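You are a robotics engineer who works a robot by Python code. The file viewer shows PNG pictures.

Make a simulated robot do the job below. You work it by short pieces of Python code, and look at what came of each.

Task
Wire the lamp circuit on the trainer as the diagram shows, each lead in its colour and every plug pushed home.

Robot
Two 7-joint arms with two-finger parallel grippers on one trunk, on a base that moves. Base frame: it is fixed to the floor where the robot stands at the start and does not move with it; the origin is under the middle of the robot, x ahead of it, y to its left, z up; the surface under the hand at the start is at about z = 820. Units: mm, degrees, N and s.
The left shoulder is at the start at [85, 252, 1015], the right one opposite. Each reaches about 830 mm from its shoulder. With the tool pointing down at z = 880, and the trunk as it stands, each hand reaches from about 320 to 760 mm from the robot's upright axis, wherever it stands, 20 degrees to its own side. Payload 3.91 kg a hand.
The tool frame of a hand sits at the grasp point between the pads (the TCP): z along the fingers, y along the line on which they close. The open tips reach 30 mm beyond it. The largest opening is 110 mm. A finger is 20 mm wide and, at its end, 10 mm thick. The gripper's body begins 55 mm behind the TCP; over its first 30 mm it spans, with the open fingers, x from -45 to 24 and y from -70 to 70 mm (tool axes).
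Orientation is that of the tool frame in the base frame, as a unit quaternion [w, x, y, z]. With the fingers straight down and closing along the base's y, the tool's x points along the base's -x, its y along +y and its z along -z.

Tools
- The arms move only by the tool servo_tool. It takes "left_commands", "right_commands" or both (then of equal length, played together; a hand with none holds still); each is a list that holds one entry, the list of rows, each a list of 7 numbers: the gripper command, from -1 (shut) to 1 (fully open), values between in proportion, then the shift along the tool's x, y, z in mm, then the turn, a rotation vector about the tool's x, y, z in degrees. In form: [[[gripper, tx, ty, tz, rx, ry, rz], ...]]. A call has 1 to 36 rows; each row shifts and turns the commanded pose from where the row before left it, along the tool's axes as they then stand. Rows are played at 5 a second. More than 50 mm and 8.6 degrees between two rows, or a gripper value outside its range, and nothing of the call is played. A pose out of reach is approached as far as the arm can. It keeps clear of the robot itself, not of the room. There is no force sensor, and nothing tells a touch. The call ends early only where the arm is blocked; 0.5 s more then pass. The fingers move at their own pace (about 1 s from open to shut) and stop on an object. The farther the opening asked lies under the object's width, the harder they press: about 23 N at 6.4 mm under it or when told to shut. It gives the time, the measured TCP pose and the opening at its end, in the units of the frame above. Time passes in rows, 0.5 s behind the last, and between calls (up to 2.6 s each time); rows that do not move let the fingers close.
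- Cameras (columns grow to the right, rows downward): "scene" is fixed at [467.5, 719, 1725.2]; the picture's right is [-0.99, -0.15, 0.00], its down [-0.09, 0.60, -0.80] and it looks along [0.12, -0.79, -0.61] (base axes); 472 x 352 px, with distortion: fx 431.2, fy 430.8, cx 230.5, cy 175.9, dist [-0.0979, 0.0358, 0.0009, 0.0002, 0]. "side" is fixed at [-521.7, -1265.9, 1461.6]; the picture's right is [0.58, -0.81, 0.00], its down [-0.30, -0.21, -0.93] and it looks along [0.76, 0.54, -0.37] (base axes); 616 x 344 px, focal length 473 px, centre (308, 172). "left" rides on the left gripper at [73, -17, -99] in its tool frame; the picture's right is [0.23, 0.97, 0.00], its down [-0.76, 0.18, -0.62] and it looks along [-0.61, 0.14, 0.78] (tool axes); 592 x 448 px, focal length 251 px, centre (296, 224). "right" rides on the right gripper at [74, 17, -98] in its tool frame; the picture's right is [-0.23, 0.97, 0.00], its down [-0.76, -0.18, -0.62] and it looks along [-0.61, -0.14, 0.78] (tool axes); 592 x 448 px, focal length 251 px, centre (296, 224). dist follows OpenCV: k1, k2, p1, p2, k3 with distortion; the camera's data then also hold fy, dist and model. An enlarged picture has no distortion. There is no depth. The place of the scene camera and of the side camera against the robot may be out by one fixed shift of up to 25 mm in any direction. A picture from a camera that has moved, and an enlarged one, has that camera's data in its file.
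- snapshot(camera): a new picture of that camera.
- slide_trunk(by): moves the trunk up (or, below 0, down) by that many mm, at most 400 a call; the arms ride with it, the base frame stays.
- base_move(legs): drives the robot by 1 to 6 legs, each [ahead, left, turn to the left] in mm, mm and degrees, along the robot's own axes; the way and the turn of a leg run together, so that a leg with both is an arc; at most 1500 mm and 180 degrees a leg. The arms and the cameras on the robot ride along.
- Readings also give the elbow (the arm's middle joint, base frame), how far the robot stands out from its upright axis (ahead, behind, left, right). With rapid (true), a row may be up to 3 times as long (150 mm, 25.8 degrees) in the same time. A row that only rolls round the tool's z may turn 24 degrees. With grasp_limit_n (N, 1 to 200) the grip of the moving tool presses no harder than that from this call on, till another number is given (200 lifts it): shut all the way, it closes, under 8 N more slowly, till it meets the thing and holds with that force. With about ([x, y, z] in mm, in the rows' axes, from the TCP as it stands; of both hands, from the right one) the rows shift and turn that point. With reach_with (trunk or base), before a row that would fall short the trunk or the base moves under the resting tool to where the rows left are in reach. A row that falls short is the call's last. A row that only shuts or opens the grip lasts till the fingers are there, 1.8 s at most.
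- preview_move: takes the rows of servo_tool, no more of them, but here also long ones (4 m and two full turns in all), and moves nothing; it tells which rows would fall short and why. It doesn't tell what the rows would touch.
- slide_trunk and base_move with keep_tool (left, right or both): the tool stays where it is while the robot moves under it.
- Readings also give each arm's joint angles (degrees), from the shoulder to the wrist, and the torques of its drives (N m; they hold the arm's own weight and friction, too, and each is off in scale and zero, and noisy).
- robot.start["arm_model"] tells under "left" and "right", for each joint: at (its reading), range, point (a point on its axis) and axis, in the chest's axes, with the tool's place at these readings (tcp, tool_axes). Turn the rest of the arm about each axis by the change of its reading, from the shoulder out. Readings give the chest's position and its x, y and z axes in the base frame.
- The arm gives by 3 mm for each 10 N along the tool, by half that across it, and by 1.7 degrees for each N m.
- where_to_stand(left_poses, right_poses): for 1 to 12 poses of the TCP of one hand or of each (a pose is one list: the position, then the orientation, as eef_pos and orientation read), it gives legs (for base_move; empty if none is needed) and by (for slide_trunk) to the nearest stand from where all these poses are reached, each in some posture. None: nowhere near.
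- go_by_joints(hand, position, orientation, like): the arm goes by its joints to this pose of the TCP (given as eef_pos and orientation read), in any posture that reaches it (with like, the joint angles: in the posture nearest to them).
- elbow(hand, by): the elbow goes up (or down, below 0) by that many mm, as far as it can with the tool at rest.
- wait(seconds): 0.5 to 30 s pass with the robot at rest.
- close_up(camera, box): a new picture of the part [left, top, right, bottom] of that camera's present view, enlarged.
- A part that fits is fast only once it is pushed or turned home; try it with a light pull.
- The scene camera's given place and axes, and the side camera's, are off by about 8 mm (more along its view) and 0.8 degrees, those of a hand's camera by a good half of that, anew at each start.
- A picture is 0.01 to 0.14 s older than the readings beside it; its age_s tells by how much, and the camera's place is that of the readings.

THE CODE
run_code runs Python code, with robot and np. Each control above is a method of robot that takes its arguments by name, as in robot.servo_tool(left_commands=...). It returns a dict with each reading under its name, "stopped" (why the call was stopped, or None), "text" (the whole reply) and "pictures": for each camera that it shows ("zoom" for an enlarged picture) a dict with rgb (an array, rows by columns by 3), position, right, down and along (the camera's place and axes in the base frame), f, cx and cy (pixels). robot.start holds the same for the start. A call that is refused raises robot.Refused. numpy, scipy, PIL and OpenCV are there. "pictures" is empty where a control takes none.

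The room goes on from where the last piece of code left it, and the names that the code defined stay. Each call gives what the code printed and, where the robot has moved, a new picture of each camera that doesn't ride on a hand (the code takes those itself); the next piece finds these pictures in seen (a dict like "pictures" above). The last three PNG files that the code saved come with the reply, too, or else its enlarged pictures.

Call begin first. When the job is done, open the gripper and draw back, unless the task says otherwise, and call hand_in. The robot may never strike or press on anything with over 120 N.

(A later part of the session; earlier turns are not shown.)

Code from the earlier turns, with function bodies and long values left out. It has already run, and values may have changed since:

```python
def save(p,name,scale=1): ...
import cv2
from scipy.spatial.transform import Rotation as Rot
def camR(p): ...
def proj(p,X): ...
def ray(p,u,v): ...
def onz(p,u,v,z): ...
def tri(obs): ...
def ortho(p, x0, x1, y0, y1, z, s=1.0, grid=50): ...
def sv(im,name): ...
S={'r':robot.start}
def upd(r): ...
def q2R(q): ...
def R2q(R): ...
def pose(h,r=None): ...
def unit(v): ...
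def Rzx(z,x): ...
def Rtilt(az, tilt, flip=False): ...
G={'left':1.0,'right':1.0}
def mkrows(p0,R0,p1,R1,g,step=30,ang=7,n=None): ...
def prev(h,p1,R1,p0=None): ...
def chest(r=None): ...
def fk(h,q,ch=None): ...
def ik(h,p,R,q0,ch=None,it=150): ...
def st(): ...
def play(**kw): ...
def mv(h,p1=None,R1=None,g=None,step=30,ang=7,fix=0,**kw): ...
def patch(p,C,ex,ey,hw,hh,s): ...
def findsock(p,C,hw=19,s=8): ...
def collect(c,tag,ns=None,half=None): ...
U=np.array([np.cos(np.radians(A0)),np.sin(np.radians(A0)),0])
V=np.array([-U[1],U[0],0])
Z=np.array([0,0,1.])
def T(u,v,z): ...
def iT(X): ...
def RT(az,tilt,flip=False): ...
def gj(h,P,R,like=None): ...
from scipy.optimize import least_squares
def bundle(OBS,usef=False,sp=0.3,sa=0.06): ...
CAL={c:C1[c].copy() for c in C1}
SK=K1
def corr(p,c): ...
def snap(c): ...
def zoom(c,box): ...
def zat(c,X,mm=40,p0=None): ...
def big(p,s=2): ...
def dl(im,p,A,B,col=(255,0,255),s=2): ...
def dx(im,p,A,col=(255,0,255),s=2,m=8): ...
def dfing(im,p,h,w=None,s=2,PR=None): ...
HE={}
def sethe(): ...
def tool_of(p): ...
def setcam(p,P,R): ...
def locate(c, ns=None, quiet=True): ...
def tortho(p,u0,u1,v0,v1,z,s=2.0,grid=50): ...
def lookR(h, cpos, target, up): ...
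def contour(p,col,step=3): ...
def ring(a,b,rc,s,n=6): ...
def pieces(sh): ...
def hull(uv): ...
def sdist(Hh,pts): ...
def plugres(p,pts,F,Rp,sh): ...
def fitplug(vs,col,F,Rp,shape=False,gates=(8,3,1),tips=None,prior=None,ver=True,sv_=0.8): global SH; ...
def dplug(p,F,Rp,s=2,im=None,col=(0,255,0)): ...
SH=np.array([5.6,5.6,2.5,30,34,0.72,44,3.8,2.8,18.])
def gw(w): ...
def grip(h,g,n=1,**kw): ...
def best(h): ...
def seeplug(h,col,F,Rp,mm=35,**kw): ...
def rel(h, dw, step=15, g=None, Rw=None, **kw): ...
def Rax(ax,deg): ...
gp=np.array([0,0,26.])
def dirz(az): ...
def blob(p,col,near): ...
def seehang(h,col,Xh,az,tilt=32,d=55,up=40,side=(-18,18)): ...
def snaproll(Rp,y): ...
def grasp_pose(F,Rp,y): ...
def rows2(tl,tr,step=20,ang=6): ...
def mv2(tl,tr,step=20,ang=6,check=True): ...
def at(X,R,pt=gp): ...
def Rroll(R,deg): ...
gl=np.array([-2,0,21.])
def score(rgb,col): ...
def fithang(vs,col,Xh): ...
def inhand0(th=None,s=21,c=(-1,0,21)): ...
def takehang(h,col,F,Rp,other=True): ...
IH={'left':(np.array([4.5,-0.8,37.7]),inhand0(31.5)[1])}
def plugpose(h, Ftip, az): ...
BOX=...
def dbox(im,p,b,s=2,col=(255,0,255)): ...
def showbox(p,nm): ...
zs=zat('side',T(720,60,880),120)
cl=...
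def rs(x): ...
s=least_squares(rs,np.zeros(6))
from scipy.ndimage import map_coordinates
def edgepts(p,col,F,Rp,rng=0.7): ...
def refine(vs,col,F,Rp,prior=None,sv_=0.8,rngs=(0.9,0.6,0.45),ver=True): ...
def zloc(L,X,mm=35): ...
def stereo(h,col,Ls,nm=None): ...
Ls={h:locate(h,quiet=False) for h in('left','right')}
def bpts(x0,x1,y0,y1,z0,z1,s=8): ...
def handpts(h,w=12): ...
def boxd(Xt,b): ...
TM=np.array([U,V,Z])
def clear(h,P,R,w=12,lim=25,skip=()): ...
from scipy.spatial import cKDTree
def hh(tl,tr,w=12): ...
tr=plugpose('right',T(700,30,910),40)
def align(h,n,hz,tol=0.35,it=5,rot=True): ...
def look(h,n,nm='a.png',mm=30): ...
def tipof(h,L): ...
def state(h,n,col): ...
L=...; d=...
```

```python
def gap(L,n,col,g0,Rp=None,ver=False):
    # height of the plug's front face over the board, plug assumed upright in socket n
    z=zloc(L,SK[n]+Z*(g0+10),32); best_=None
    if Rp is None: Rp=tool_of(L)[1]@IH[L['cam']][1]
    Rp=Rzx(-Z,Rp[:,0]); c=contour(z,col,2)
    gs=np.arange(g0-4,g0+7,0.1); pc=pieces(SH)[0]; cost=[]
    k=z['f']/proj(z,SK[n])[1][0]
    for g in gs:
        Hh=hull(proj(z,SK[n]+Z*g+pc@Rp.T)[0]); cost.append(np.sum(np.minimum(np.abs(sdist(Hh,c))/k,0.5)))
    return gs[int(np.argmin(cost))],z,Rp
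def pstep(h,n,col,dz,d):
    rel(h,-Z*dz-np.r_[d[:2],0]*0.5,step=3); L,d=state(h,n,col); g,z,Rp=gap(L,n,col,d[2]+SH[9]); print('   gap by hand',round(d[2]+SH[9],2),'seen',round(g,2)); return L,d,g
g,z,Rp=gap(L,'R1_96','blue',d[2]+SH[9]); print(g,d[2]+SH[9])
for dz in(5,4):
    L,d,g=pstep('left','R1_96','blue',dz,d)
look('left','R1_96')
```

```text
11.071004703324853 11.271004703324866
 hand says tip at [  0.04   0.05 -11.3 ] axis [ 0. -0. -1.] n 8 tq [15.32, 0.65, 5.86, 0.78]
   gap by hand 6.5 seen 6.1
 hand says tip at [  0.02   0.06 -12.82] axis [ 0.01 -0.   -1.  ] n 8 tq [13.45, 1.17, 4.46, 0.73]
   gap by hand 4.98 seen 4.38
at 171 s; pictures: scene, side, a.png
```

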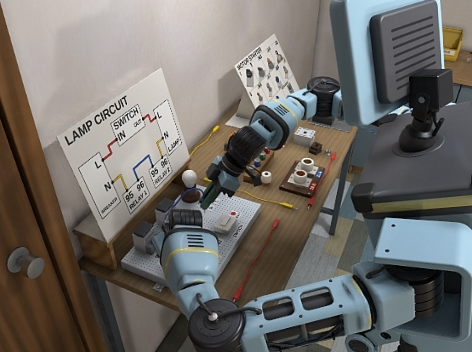

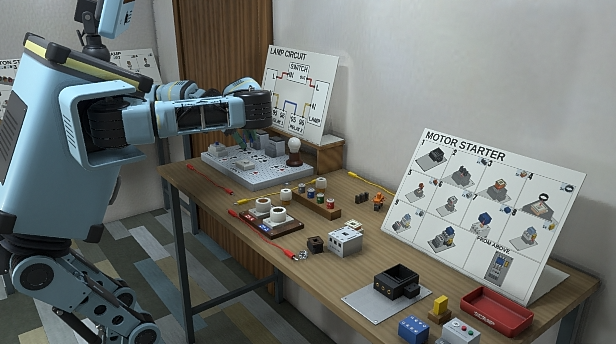

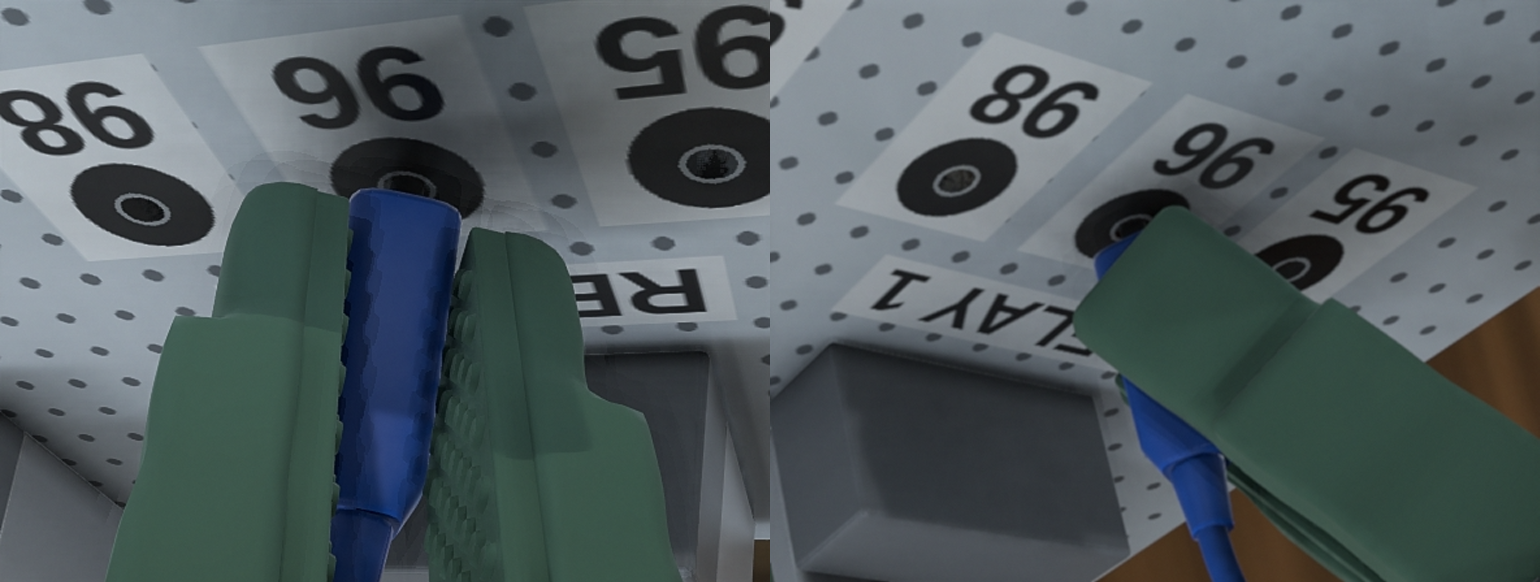

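```python
for dz in(3,3):
    L,d,g=pstep('left','R1_96','blue',dz,d)
    if g<0.3: break
look('left','R1_96')
```

```text
hand says tip at [  0.03   0.05 -13.97] axis [ 0.01 -0.   -1.  ] n 8 tq [11.97, 1.23, 2.67, 0.76]
   gap by hand 3.83 seen 3.23
 hand says tip at [  0.05   0.05 -17.85] axis [ 0.01 -0.   -1.  ] n 8 tq [12.93, 0.74, 3.42, 0.38]
   gap by hand -0.05 seen -1.45
at 172 s; pictures: scene, side, a.png
```

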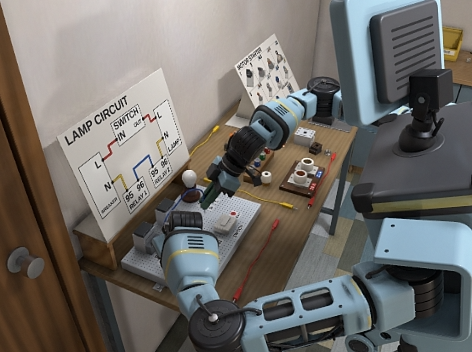

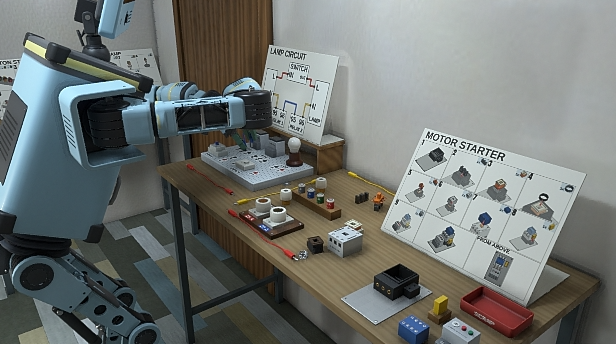

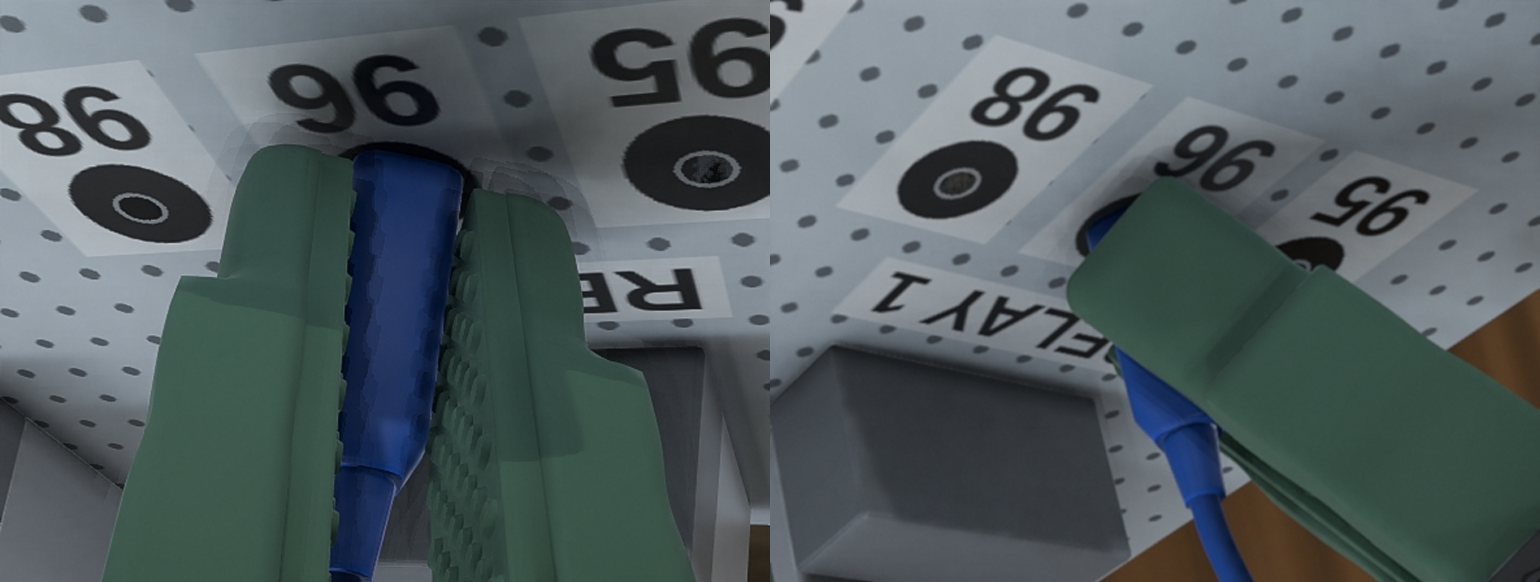

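```python
L,d,g=pstep('left','R1_96','blue',3,d)
rel('left',Z*8,step=3); L,d=state('left','R1_96','blue')
rel('left',Z*3,step=3); L,d=state('left','R1_96','blue')
```

```text
hand says tip at [  0.1    0.03 -17.88] axis [ 0.01 -0.   -1.  ] n 8 tq [10.09, 1.42, 2.14, 0.01]
   gap by hand -0.08 seen -1.48
 hand says tip at [  0.05   0.05 -17.88] axis [ 0.  0. -1.] n 8 tq [17.76, 0.4, 6.34, 1.37]
 hand says tip at [  0.04   0.05 -17.89] axis [ 0.  0. -1.] n 8 tq [20.59, 0.64, 8.36, 1.49]
at 174 s; pictures: scene, side, 725_zoom.png, 726_zoom.png, 727_zoom.png
```

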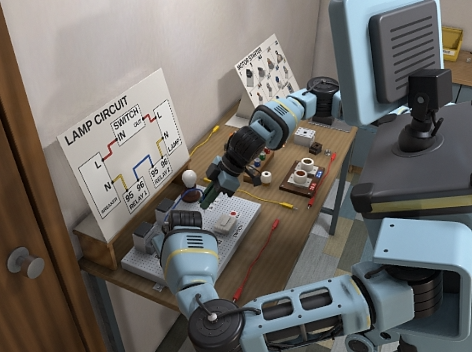

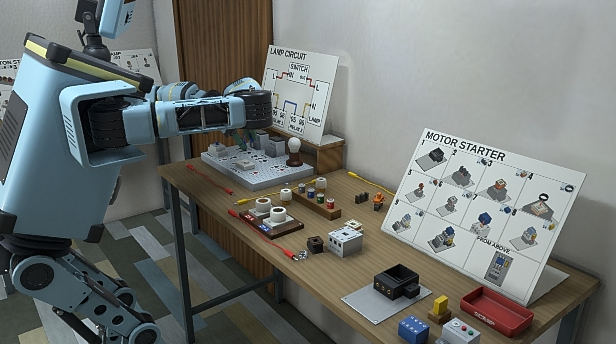

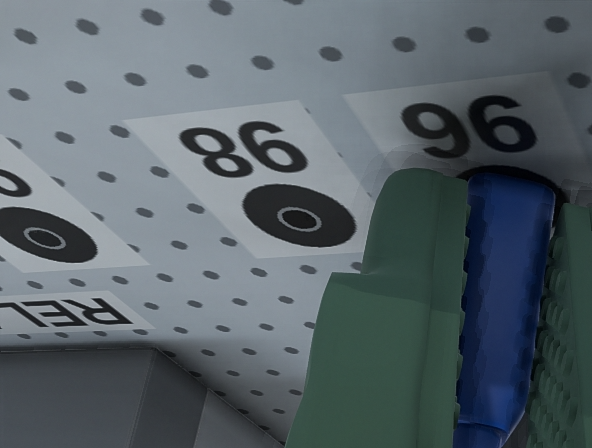

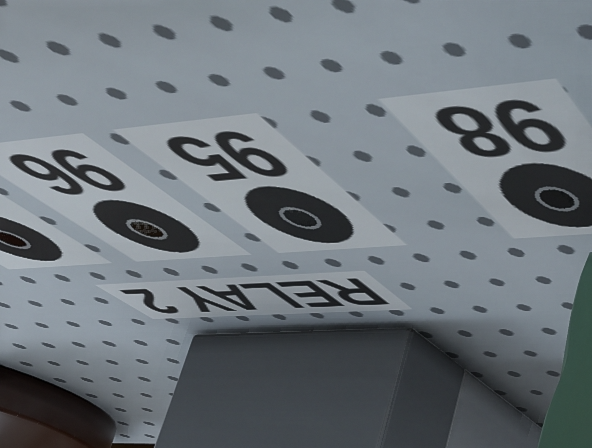

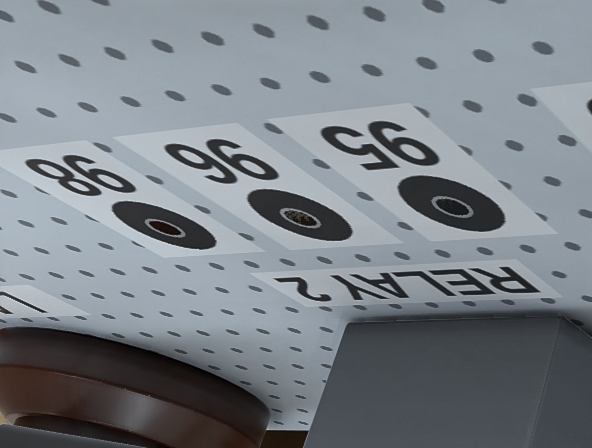

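```python
def letgo(h,w=24,back=70):
    grip(h,gw(w)); P,R=pose(h); rel(h,-R[:,2]*35+Z*3,step=10); rel(h,-R[:,2]*(back-35),step=15)
rel('left',-Z*1.5); letgo('left')
BOX['p_R1_96']=tuple(np.ravel([iT(SK['R1_96'])+[-7,-7,0],iT(SK['R1_96'])+[7,7,46]],'F'))
tl=at(T(690,190,930),RT(-55,32),gl); t2=plugpose('right',SK['R2_95']-Z*18,30); print(hh(tl,t2),clear('left',*tl),clear('right',*t2))
mv2(tl,None)
mv2(None,plugpose('right',SK['R2_95']+Z*55,30)); mv2(None,plugpose('right',SK['R2_95']+Z*14,30),step=12)
Ls={h:locate(h,quiet=False) for h in('left','right')}
stereo('right','blue',Ls,'b.png')
save(snap('left'),'a.png',2)
```

```text
46 [] [('fing', 'board', 6), ('fing', 'r2lo', 20)]
loc left ['BL', 'BN', 'IN', 'LL', 'LN', 'R1_95', 'R1_98', 'R2_98'] [0.41 0.26 0.64 0.06 0.05 0.15] 0.009626812007571237
loc right ['BN', 'R1_95', 'R1_98', 'R2_95', 'R2_96', 'R2_98'] [-0.22  0.68 -0.6   0.07 -0.06 -0.08] 0.012767592052646307
refine n [[(0, 50), (1, 15), (3, 48)], []] med 0.07 off [[0.0, 0.0, -0.0], [0.0, 0.0, 0.0]]
right F [11.08 -0.68 37.3 ] axis [0.58 0.   0.82] 35.24 tip [21.35 -0.61 51.85]
at 181 s; pictures: scene, side, b.png, a.png
```

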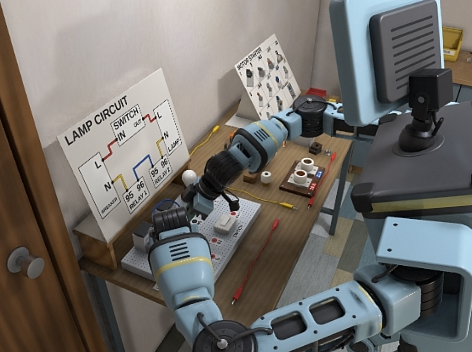

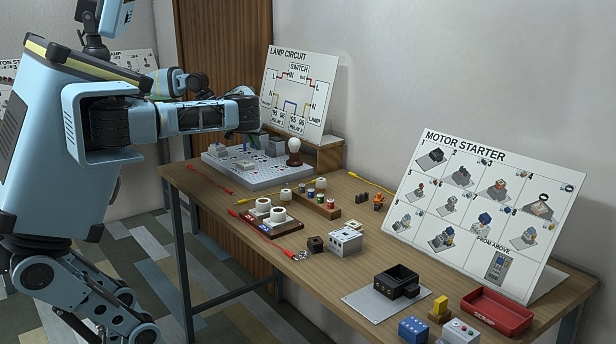

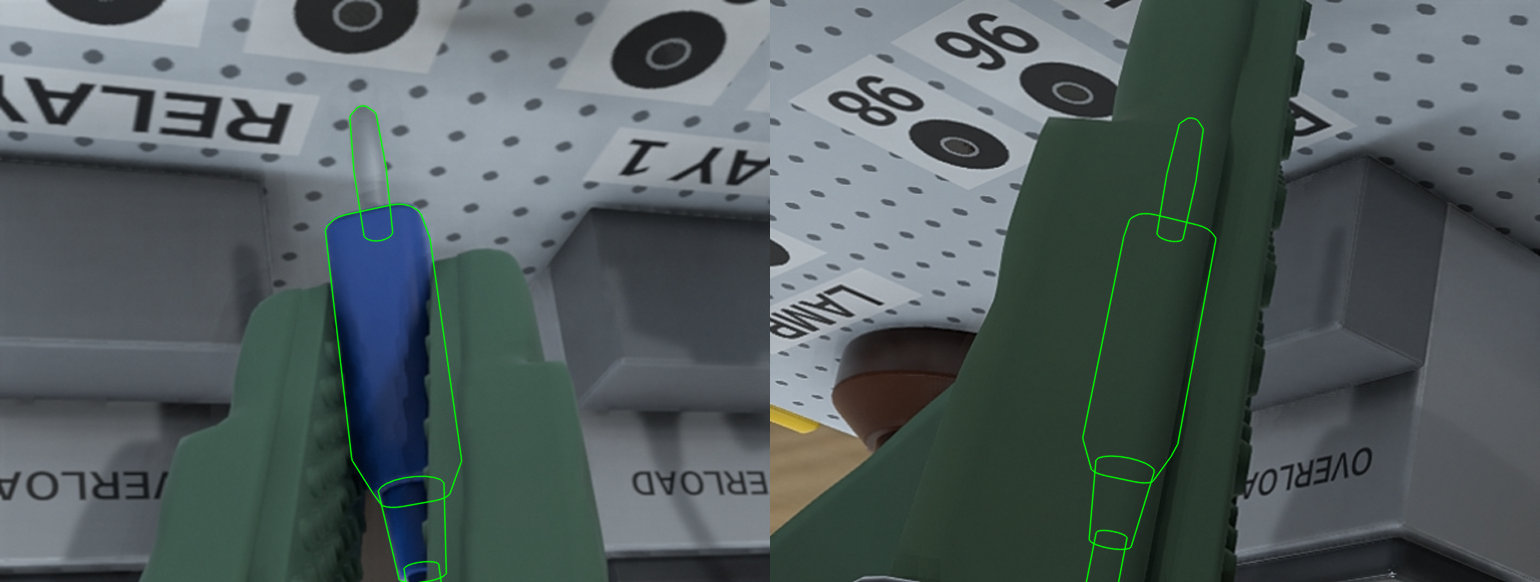

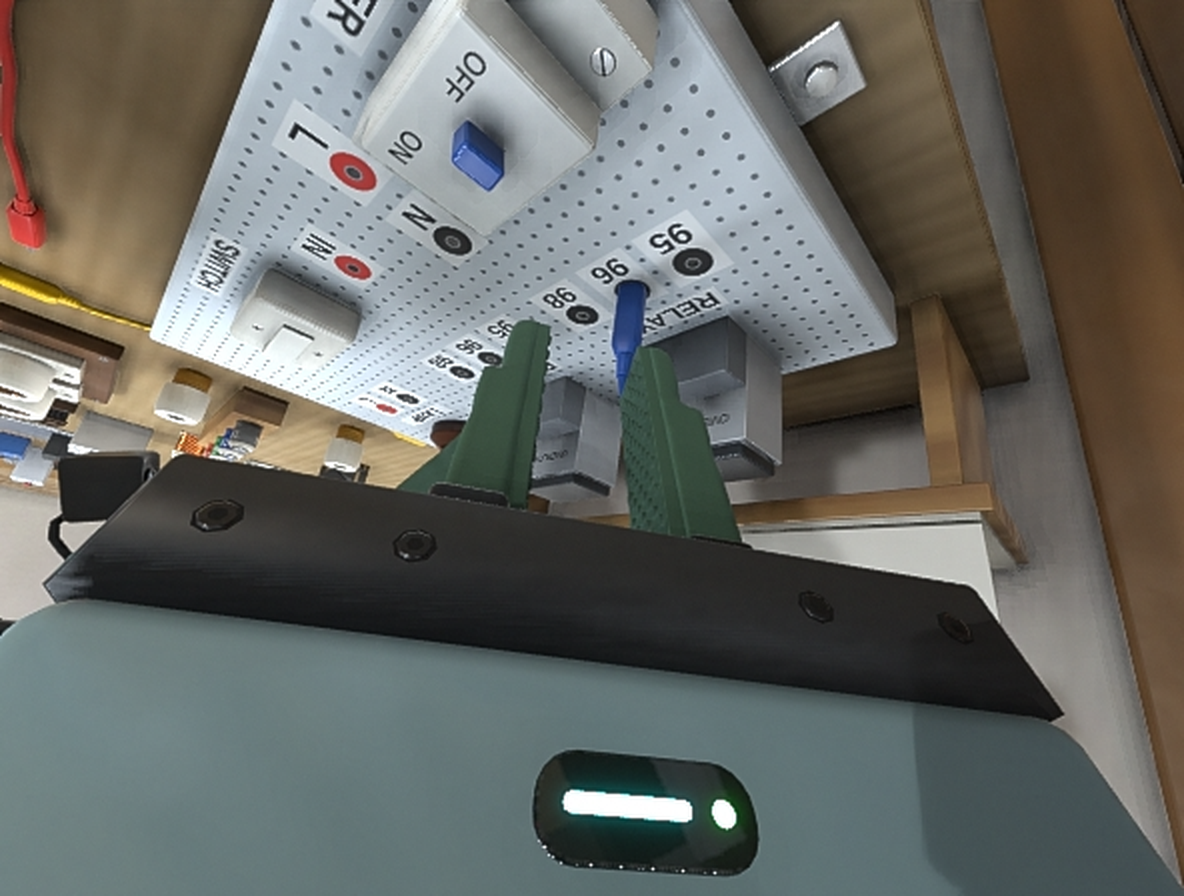

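```python
a=unit(np.array([21.55,-0.62,51.1])-[11.31,-0.57,36.53]); IH['right']=(np.array([11.31,-0.57,36.53]),Rzx(a,[1,0,0]))
mv2(at(T(680,205,955),RT(-55,32),gl),None); grip('left',gw(70))
L,e=align('right','R2_95',9,tol=0.8)
L,e=align('right','R2_95',2.5)
look('right','R2_95')
```

```text
tip err [-1.19  0.89 -5.95] tilt 0.2 n 6 0.013
 tip err [ 0.66  0.3  -0.31] tilt 0.17 n 6 0.01
 tip err [ 0.66  0.3  -6.81] tilt 0.17 n 6 0.01
 tip err [ 0.23 -0.15  0.88] tilt 0.2 n 6 0.023
at 183 s; pictures: scene, side, a.png
```

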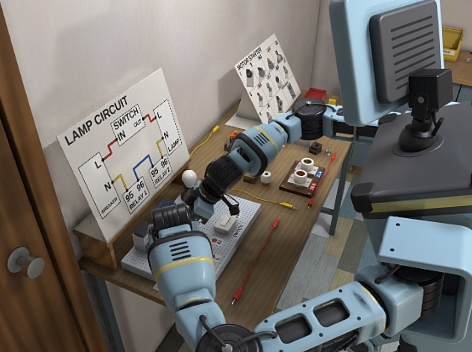

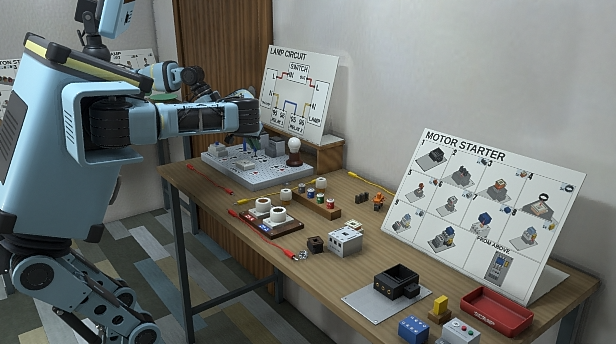

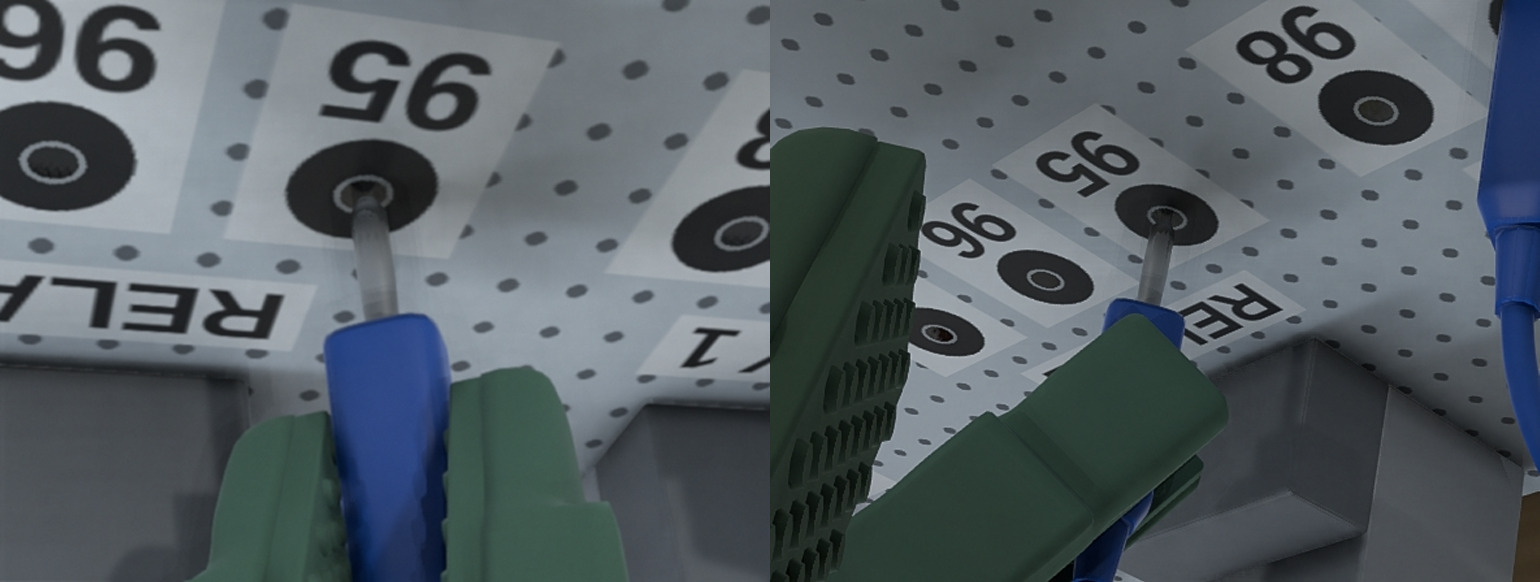

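```python
def push(h,n,col):
    L,d=state(h,n,col); z0=d[2]; cmd=0; tq0=S['r'][h+'_joint torques'][0]
    for i,dz in enumerate((6,6,5,4,3,3,3,2,2,2)):
        zp=d[2]; rel(h,-Z*dz-np.r_[d[:2],0]*(0.6 if i==0 else 0),step=3); cmd+=dz; L,d=state(h,n,col); lag=cmd-(z0-d[2])
        if i==0 and d[2]>-1.8: rel(h,Z*dz,step=3); raise RuntimeError('not entering')
        if d[2]<-17.0 and zp-d[2]<0.3: print(' bottomed',round(d[2],2),'lag',round(lag,1)); break
        if lag>17 or d[2]<-19.5: print(' LIMIT lag',lag); break
    zb=d[2]; look(h,n,'b.png')
    rel(h,Z*(lag+1.0),step=3); L,d=state(h,n,col); print(' light pull moved',round(d[2]-zb,2)); rel(h,-Z*1.5)
    BOX['p_'+n]=tuple(np.ravel([iT(SK[n])+[-7,-7,0],iT(SK[n])+[7,7,46]],'F'))
push('right','R2_95','blue')
```

```text
hand says tip at [-0.23  0.15  1.62] axis [-0. -0. -1.] n 6 tq [20.49, 0.32, 8.18, 0.62]
 hand says tip at [ 0.13 -0.03 -3.77] axis [-0.  0. -1.] n 5 tq [20.74, 1.59, 7.83, -0.23]
 hand says tip at [ 0.14 -0.05 -6.36] axis [-0.  0. -1.] n 5 tq [18.05, 1.79, 5.93, -0.6]
 hand says tip at [  0.13   0.03 -11.58] axis [-0.  0. -1.] n 5 tq [17.78, 0.57, 5.9, -0.37]
 hand says tip at [  0.14   0.03 -12.74] axis [ 0.  0. -1.] n 5 tq [15.95, 0.28, 4.74, -0.26]
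 hand says tip at [  0.11   0.02 -13.83] axis [ 0.01  0.   -1.  ] n 5 tq [13.8, 0.37, 3.56, -0.05]
 hand says tip at [  0.15   0.06 -17.86] axis [ 0.  0. -1.] n 5 tq [14.43, -0.07, 4.17, -0.27]
 hand says tip at [  0.15   0.05 -17.84] axis [ 0.01  0.   -1.  ] n 5 tq [11.75, -0.3, 2.85, -0.27]
 bottomed -17.84 lag 10.5
 hand says tip at [  0.06  -0.01 -17.8 ] axis [-0. -0. -1.] n 5 tq [23.15, 1.13, 9.5, -0.79]
 light pull moved 0.03
at 190 s; pictures: scene, side, b.png
```

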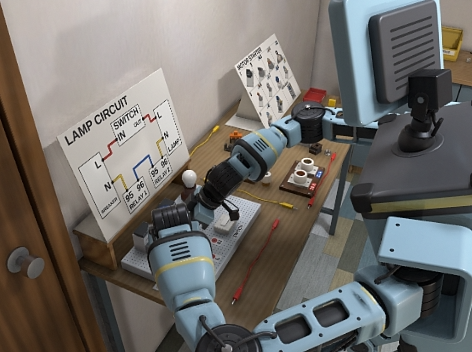

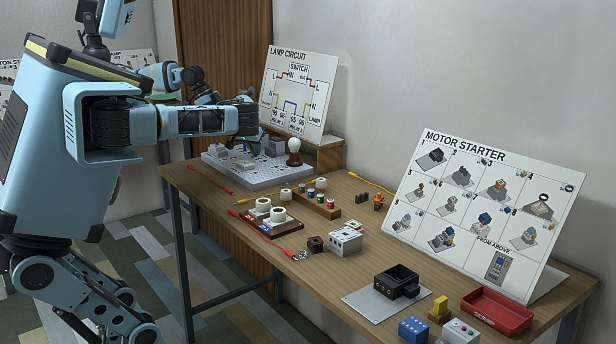

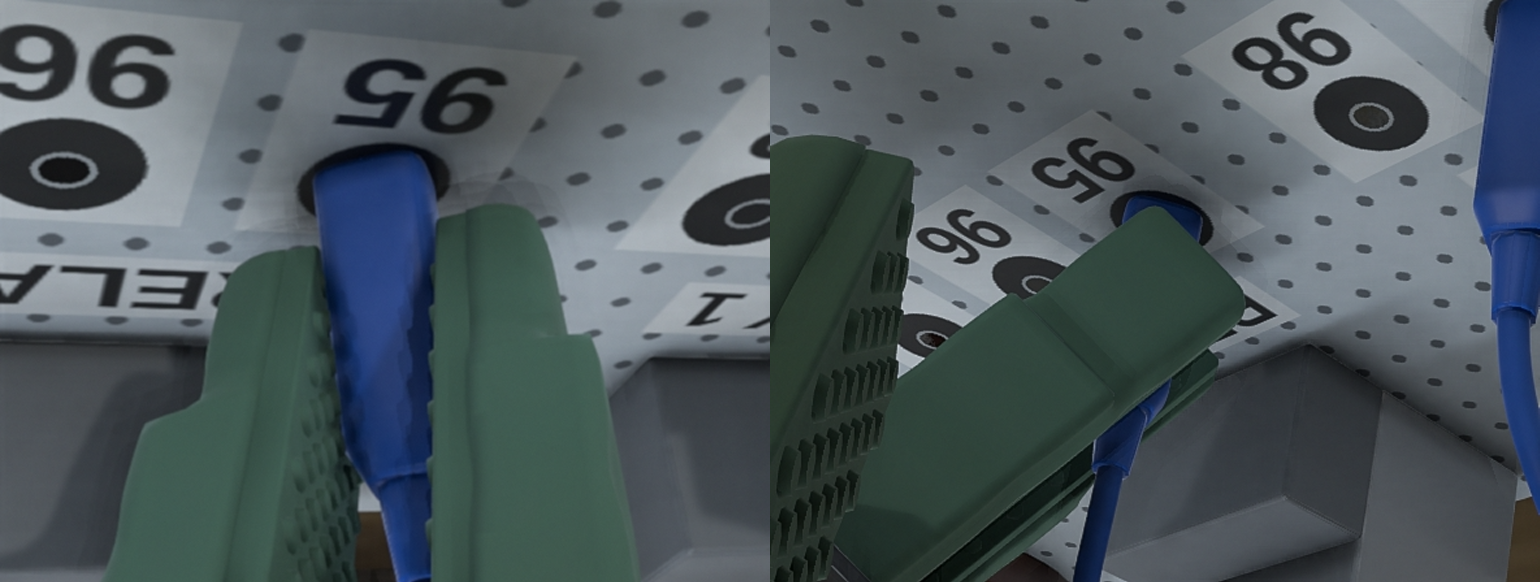

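```python
letgo('right')
mv2(at(T(560,300,1050),RT(-35,30),gl),at(T(590,-130,1000),RT(40,25),gl))
grip('right',1); grip('left',1)
save(zat('scene',T(730,60,880),150),'a.png',2); save(snap('right'),'b.png',2); save(zat('side',T(730,60,890),120),'c.png',2)
```

```text
at 198 s; pictures: scene, side, a.png, b.png, c.png
```

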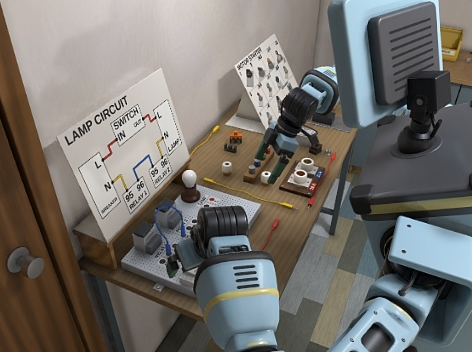

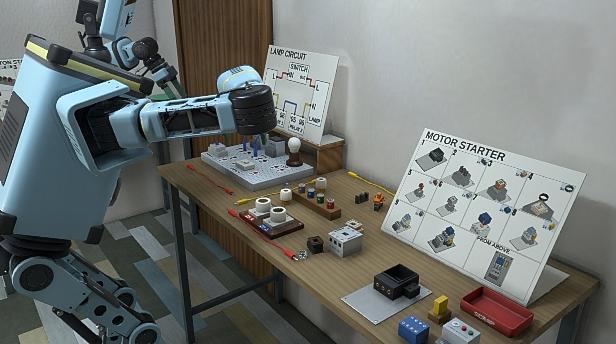

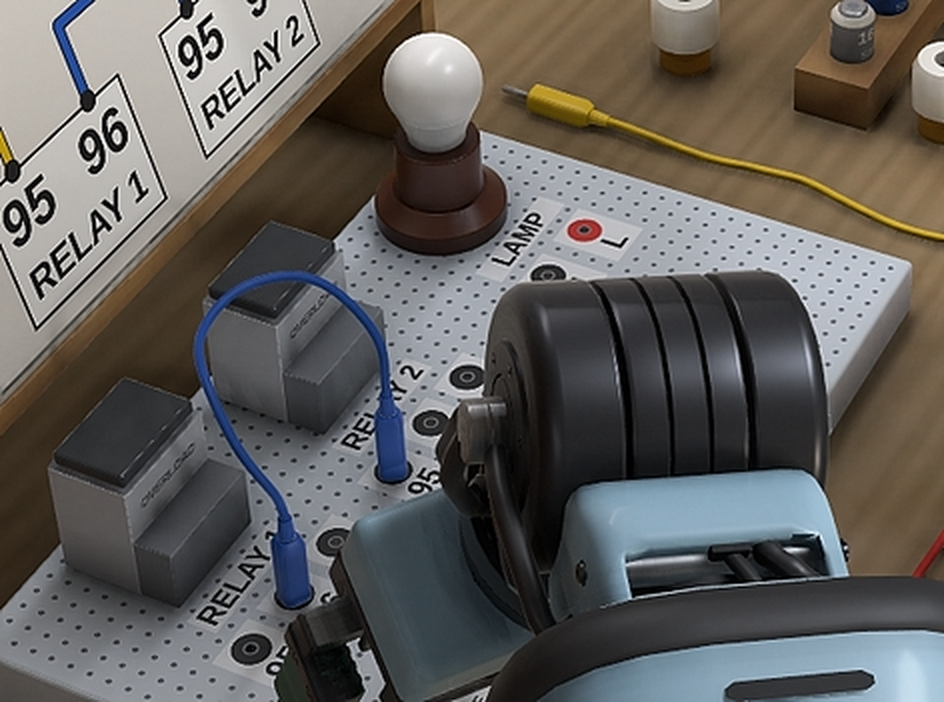

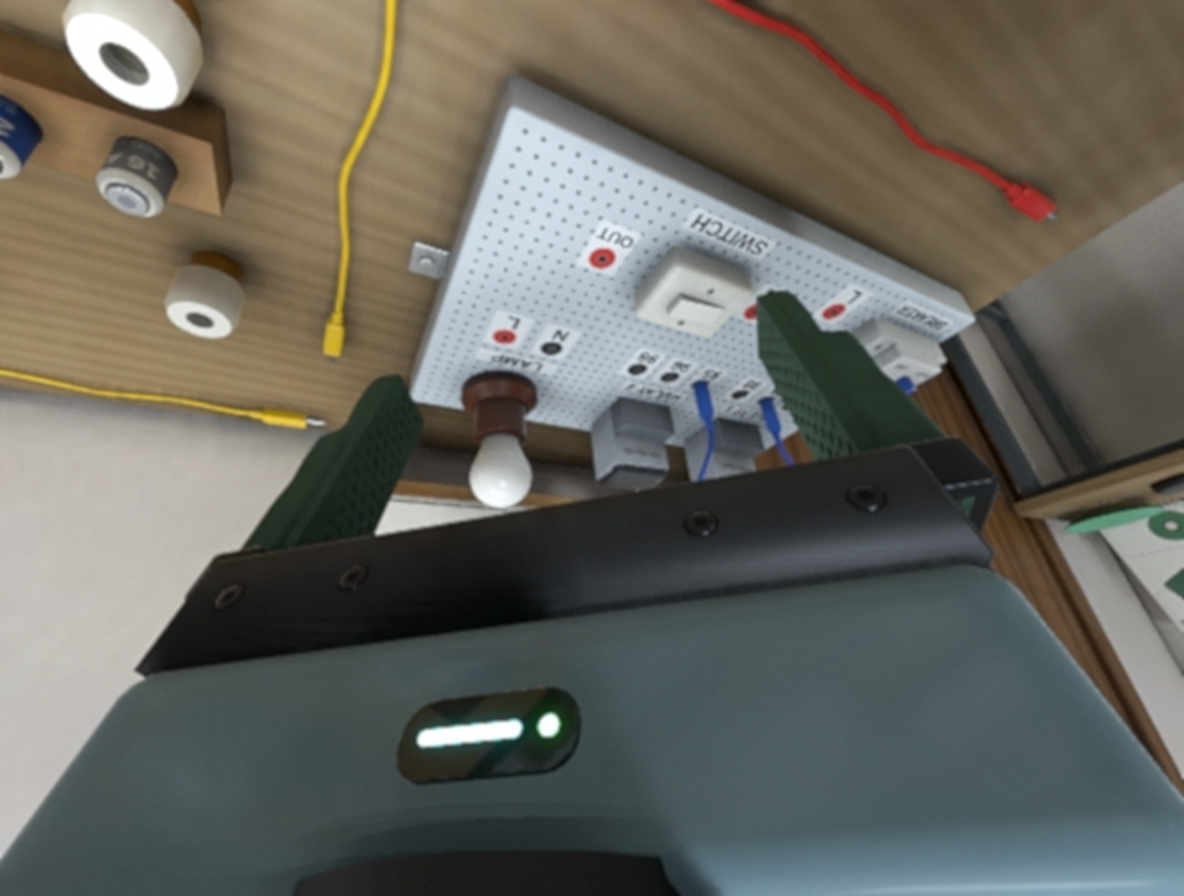

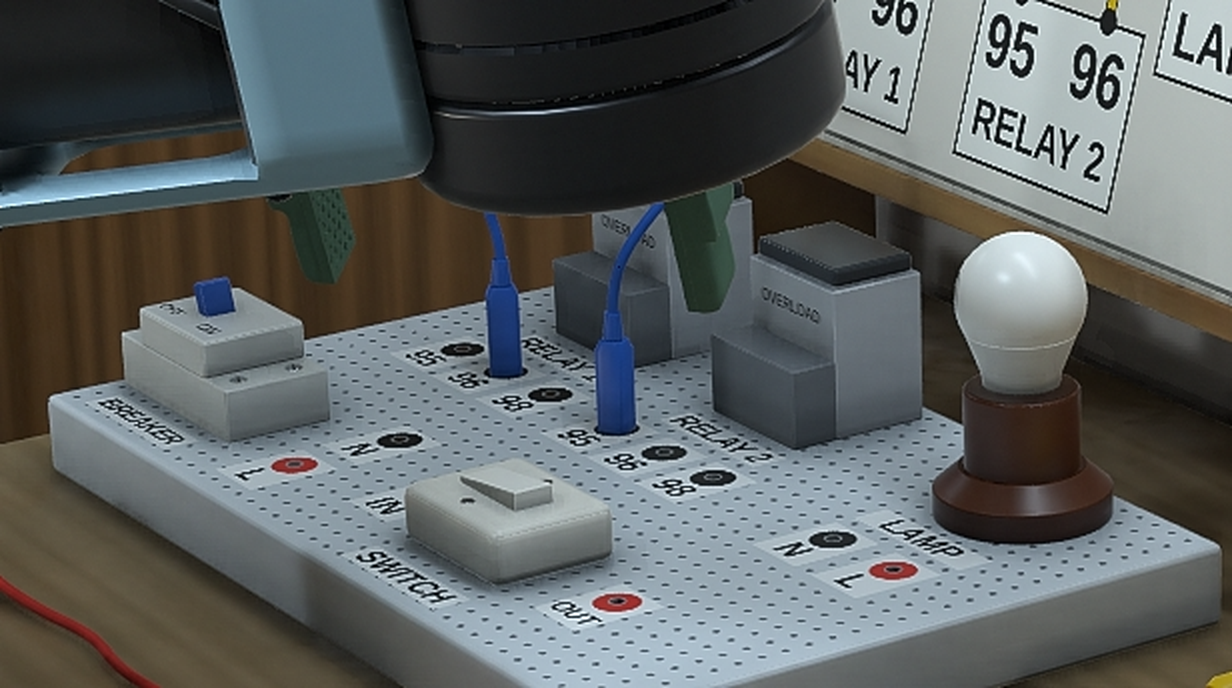

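```python
def flatprior(F_,R_): return np.r_[(F_[2]-825)*0.5,R_[2,2]*30,R_[2,1]*30]
def seeflat(h,col,F,a,mm=40):
    z=zat(h,F-a*13,mm); b=blob(z,col,F-a*16); C=onz(z,*b,825); 
    F2,R2=fitplug([z],col,C+a*16,Rzx(a,Z),prior=flatprior,ver=False); F2,R2=refine([z],col,F2,R2,prior=flatprior,ver=False)
    P,R=tool_of(z); print('plug F',iT(F2),'axis',iT(R2[:,2]),'centre in tool',R.T@(F2-R2[:,2]*15-P)); return z,F2,R2
def pick(h,col,F,a,Rg,w=34):
    P,R=at(F-a*15+Z*70,Rg); G[h]=gw(w); mv2(*((None,(P,R)) if h=='right' else ((P,R),None)))
    z,F,Rp=seeflat(h,col,F,a); a=unit(Rp[:,2]*[1,1,0])
    y=np.cross(Z,a); y*=np.sign(y@Rg[:,1]); Rw=Rax(Z,np.degrees(np.arcsin(np.cross(Rg[:,1],y)[2]))); Rg=Rw@Rg
    P,R=tool_of(z); rel(h,at(F-a*15+Z*16,Rg)[0]-P,Rw=Rg@R.T,step=15)
    z,F,Rp=seeflat(h,col,F,a,35); P,R=tool_of(z); im=dplug(z,F,Rp); dfing(im,z,h,PR=(P,R)); sv(im,'a.png')
    return F-Rp[:,2]*15-(P+R@gp)
mv2(None,at(T(528,-197,960),RT(0,5)))
d=pick('right','yellow',T(513,-197,825),-U,RT(0,0)); print(iT(d)); st()
```

```text
plug F [ 513.11 -196.57  825.05] axis [-1.    0.02 -0.  ] centre in tool [ 0.45  0.45 95.51]
plug F [ 512.97 -194.61  825.84] axis [-1.    0.01 -0.01] centre in tool [-0.04  0.65 43.5 ]
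[ -0.02   0.7  -17.5 ]
left [ 618.3  121.6 1069.2] z [ 0.3  -0.4  -0.87] x [-0.52  0.69 -0.5 ] w 109.7 q [117  78 -74 128  92 -75  16] elb [427.2, 467.0, 1156.1]
right [ 442.3 -350.6  867.7] z [-0.  0. -1.] x [-0.95  0.32  0.  ] w 33.9 q [ 115   48 -106  121   81  -76   75] elb [254.6, -585.4, 1135.8]
base [106.4, -32.6, -17.0] chest [147.4, -44.3, 1155.7] t 202.5
at 203 s; pictures: scene, side, a.png
```

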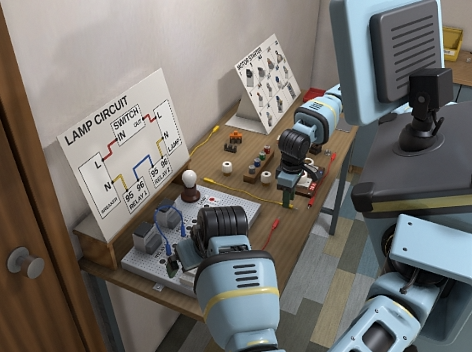

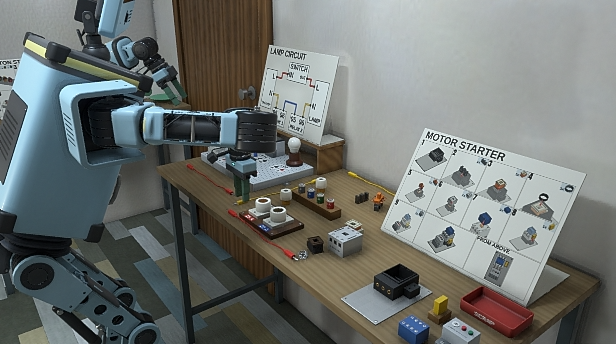

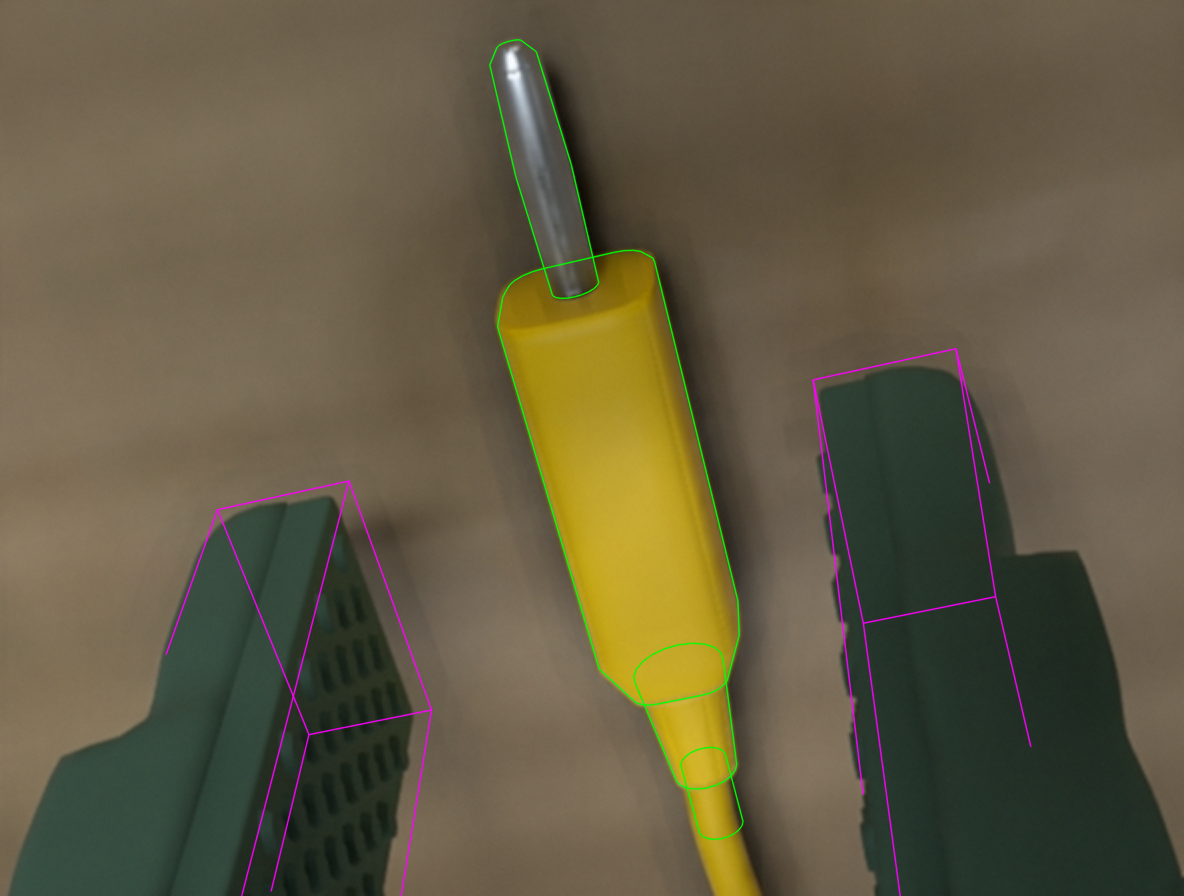

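```python
rel('right',d+Z*0.3,step=7); grip('right',-1); print(S['r']['right_gripper_width'])
rel('right',Z*40,step=14)
mv2(None,at(T(600,-196,1000),RT(0,15)),step=14)
mv2(None,at(T(610,-196,1200),RT(0,45)),step=14)
upd(robot.wait(seconds=1)); st()
save(zat('scene',T(650,-190,1020),220),'a.png',2); save(snap('right'),'b.png',2)
```

```text
10.9
left [ 618.5  121.5 1069. ] z [ 0.3  -0.4  -0.87] x [-0.52  0.69 -0.5 ] w 109.7 q [118  78 -74 128  93 -75  16] elb [430.1, 465.9, 1155.2]
right [ 502.5 -369.5 1217.8] z [ 0.67 -0.22 -0.71] x [-0.68  0.22 -0.7 ] w 10.9 q [150  50 -87 124  81 -90  74] elb [205.1, -574.4, 1274.8]
base [106.4, -32.6, -17.0] chest [149.6, -45.3, 1151.9] t 212.7
at 215 s; pictures: scene, side, a.png, b.png
```

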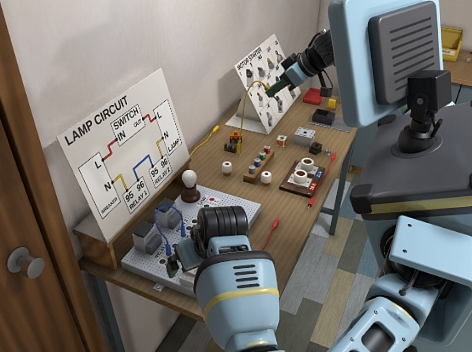

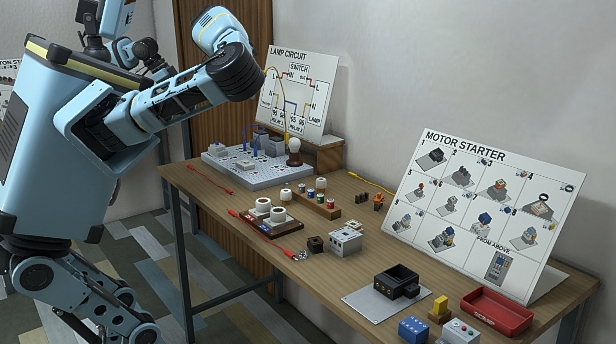

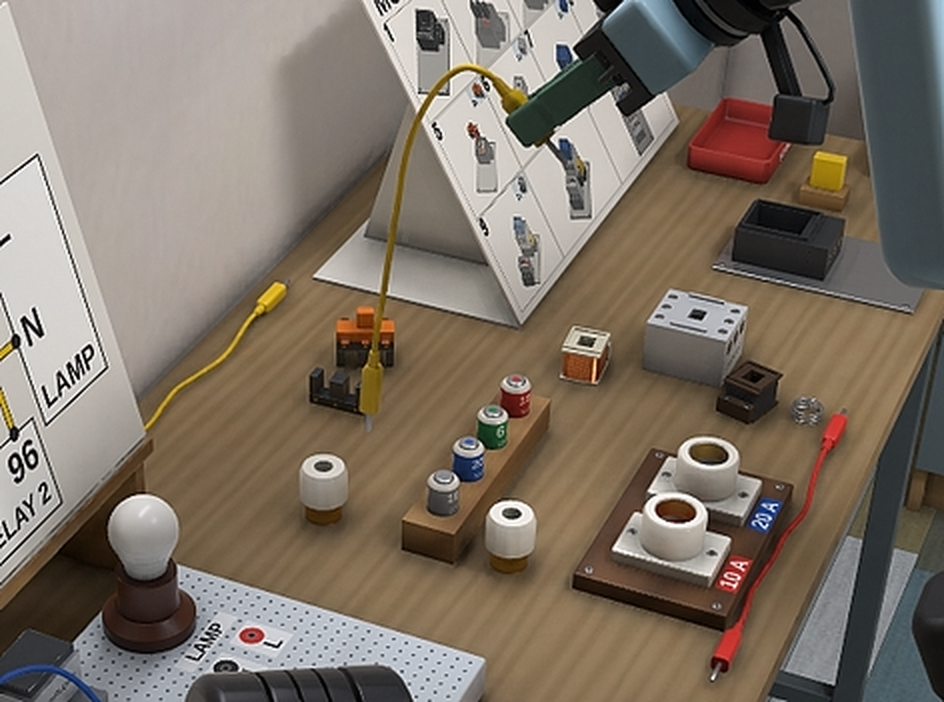

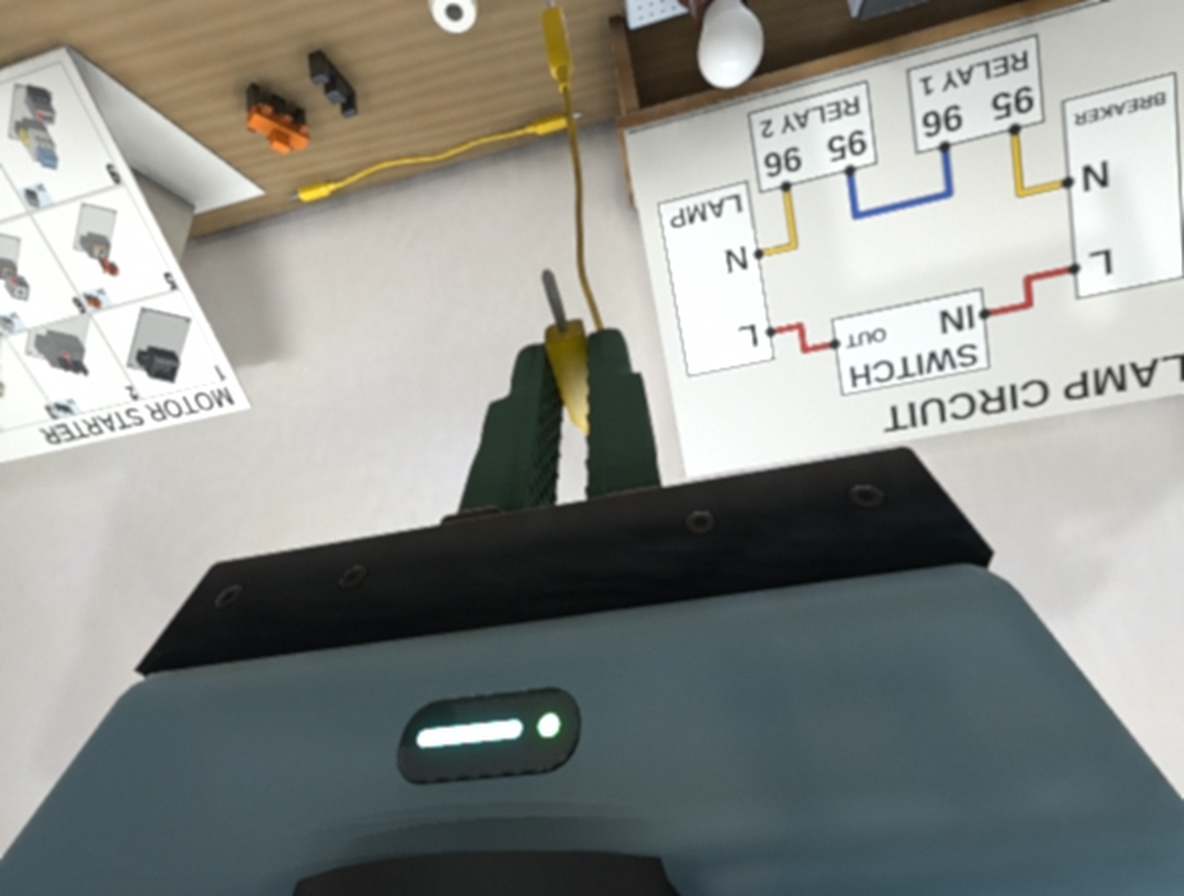

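```python
mv2(None,at(T(570,-30,1215),RT(55,42)),step=12,ang=4)
Xh=T(616,35,1015); Rl=RT(-45,34); G['left']=gw(70)
mv2((Xh-Rl@[0,0,20]-dirz(-45)*85+Z*35,Rl),None)
upd(robot.wait(seconds=3)); st()
vs=[zat('left',Xh,60),zat('right',Xh,60)]
F,Rp=fithang(vs,'yellow',Xh)
```

```text
left [ 551.5  -71.6 1068. ] z [ 0.25 -0.5  -0.83] x [-0.38  0.74 -0.56] w 69.8 q [118  46 -75 130  80 -75  41] elb [547.4, 322.6, 1157.8]
right [ 519.9 -215.5 1235. ] z [ 0.54  0.4  -0.74] x [-0.6  -0.44 -0.67] w 10.9 q [141  38 -75 114 101 -71  29] elb [272.1, -544.1, 1265.6]
base [106.4, -32.6, -17.0] chest [149.1, -45.6, 1151.5] t 224.3
hang F [616.61  37.66 988.21] axis [ 0.04  0.   -1.  ] roll -39.7 exp [ 616.   35. 1015.] tri [1. 1.] c 0.98
at 224 s; pictures: scene, side, a.png
```

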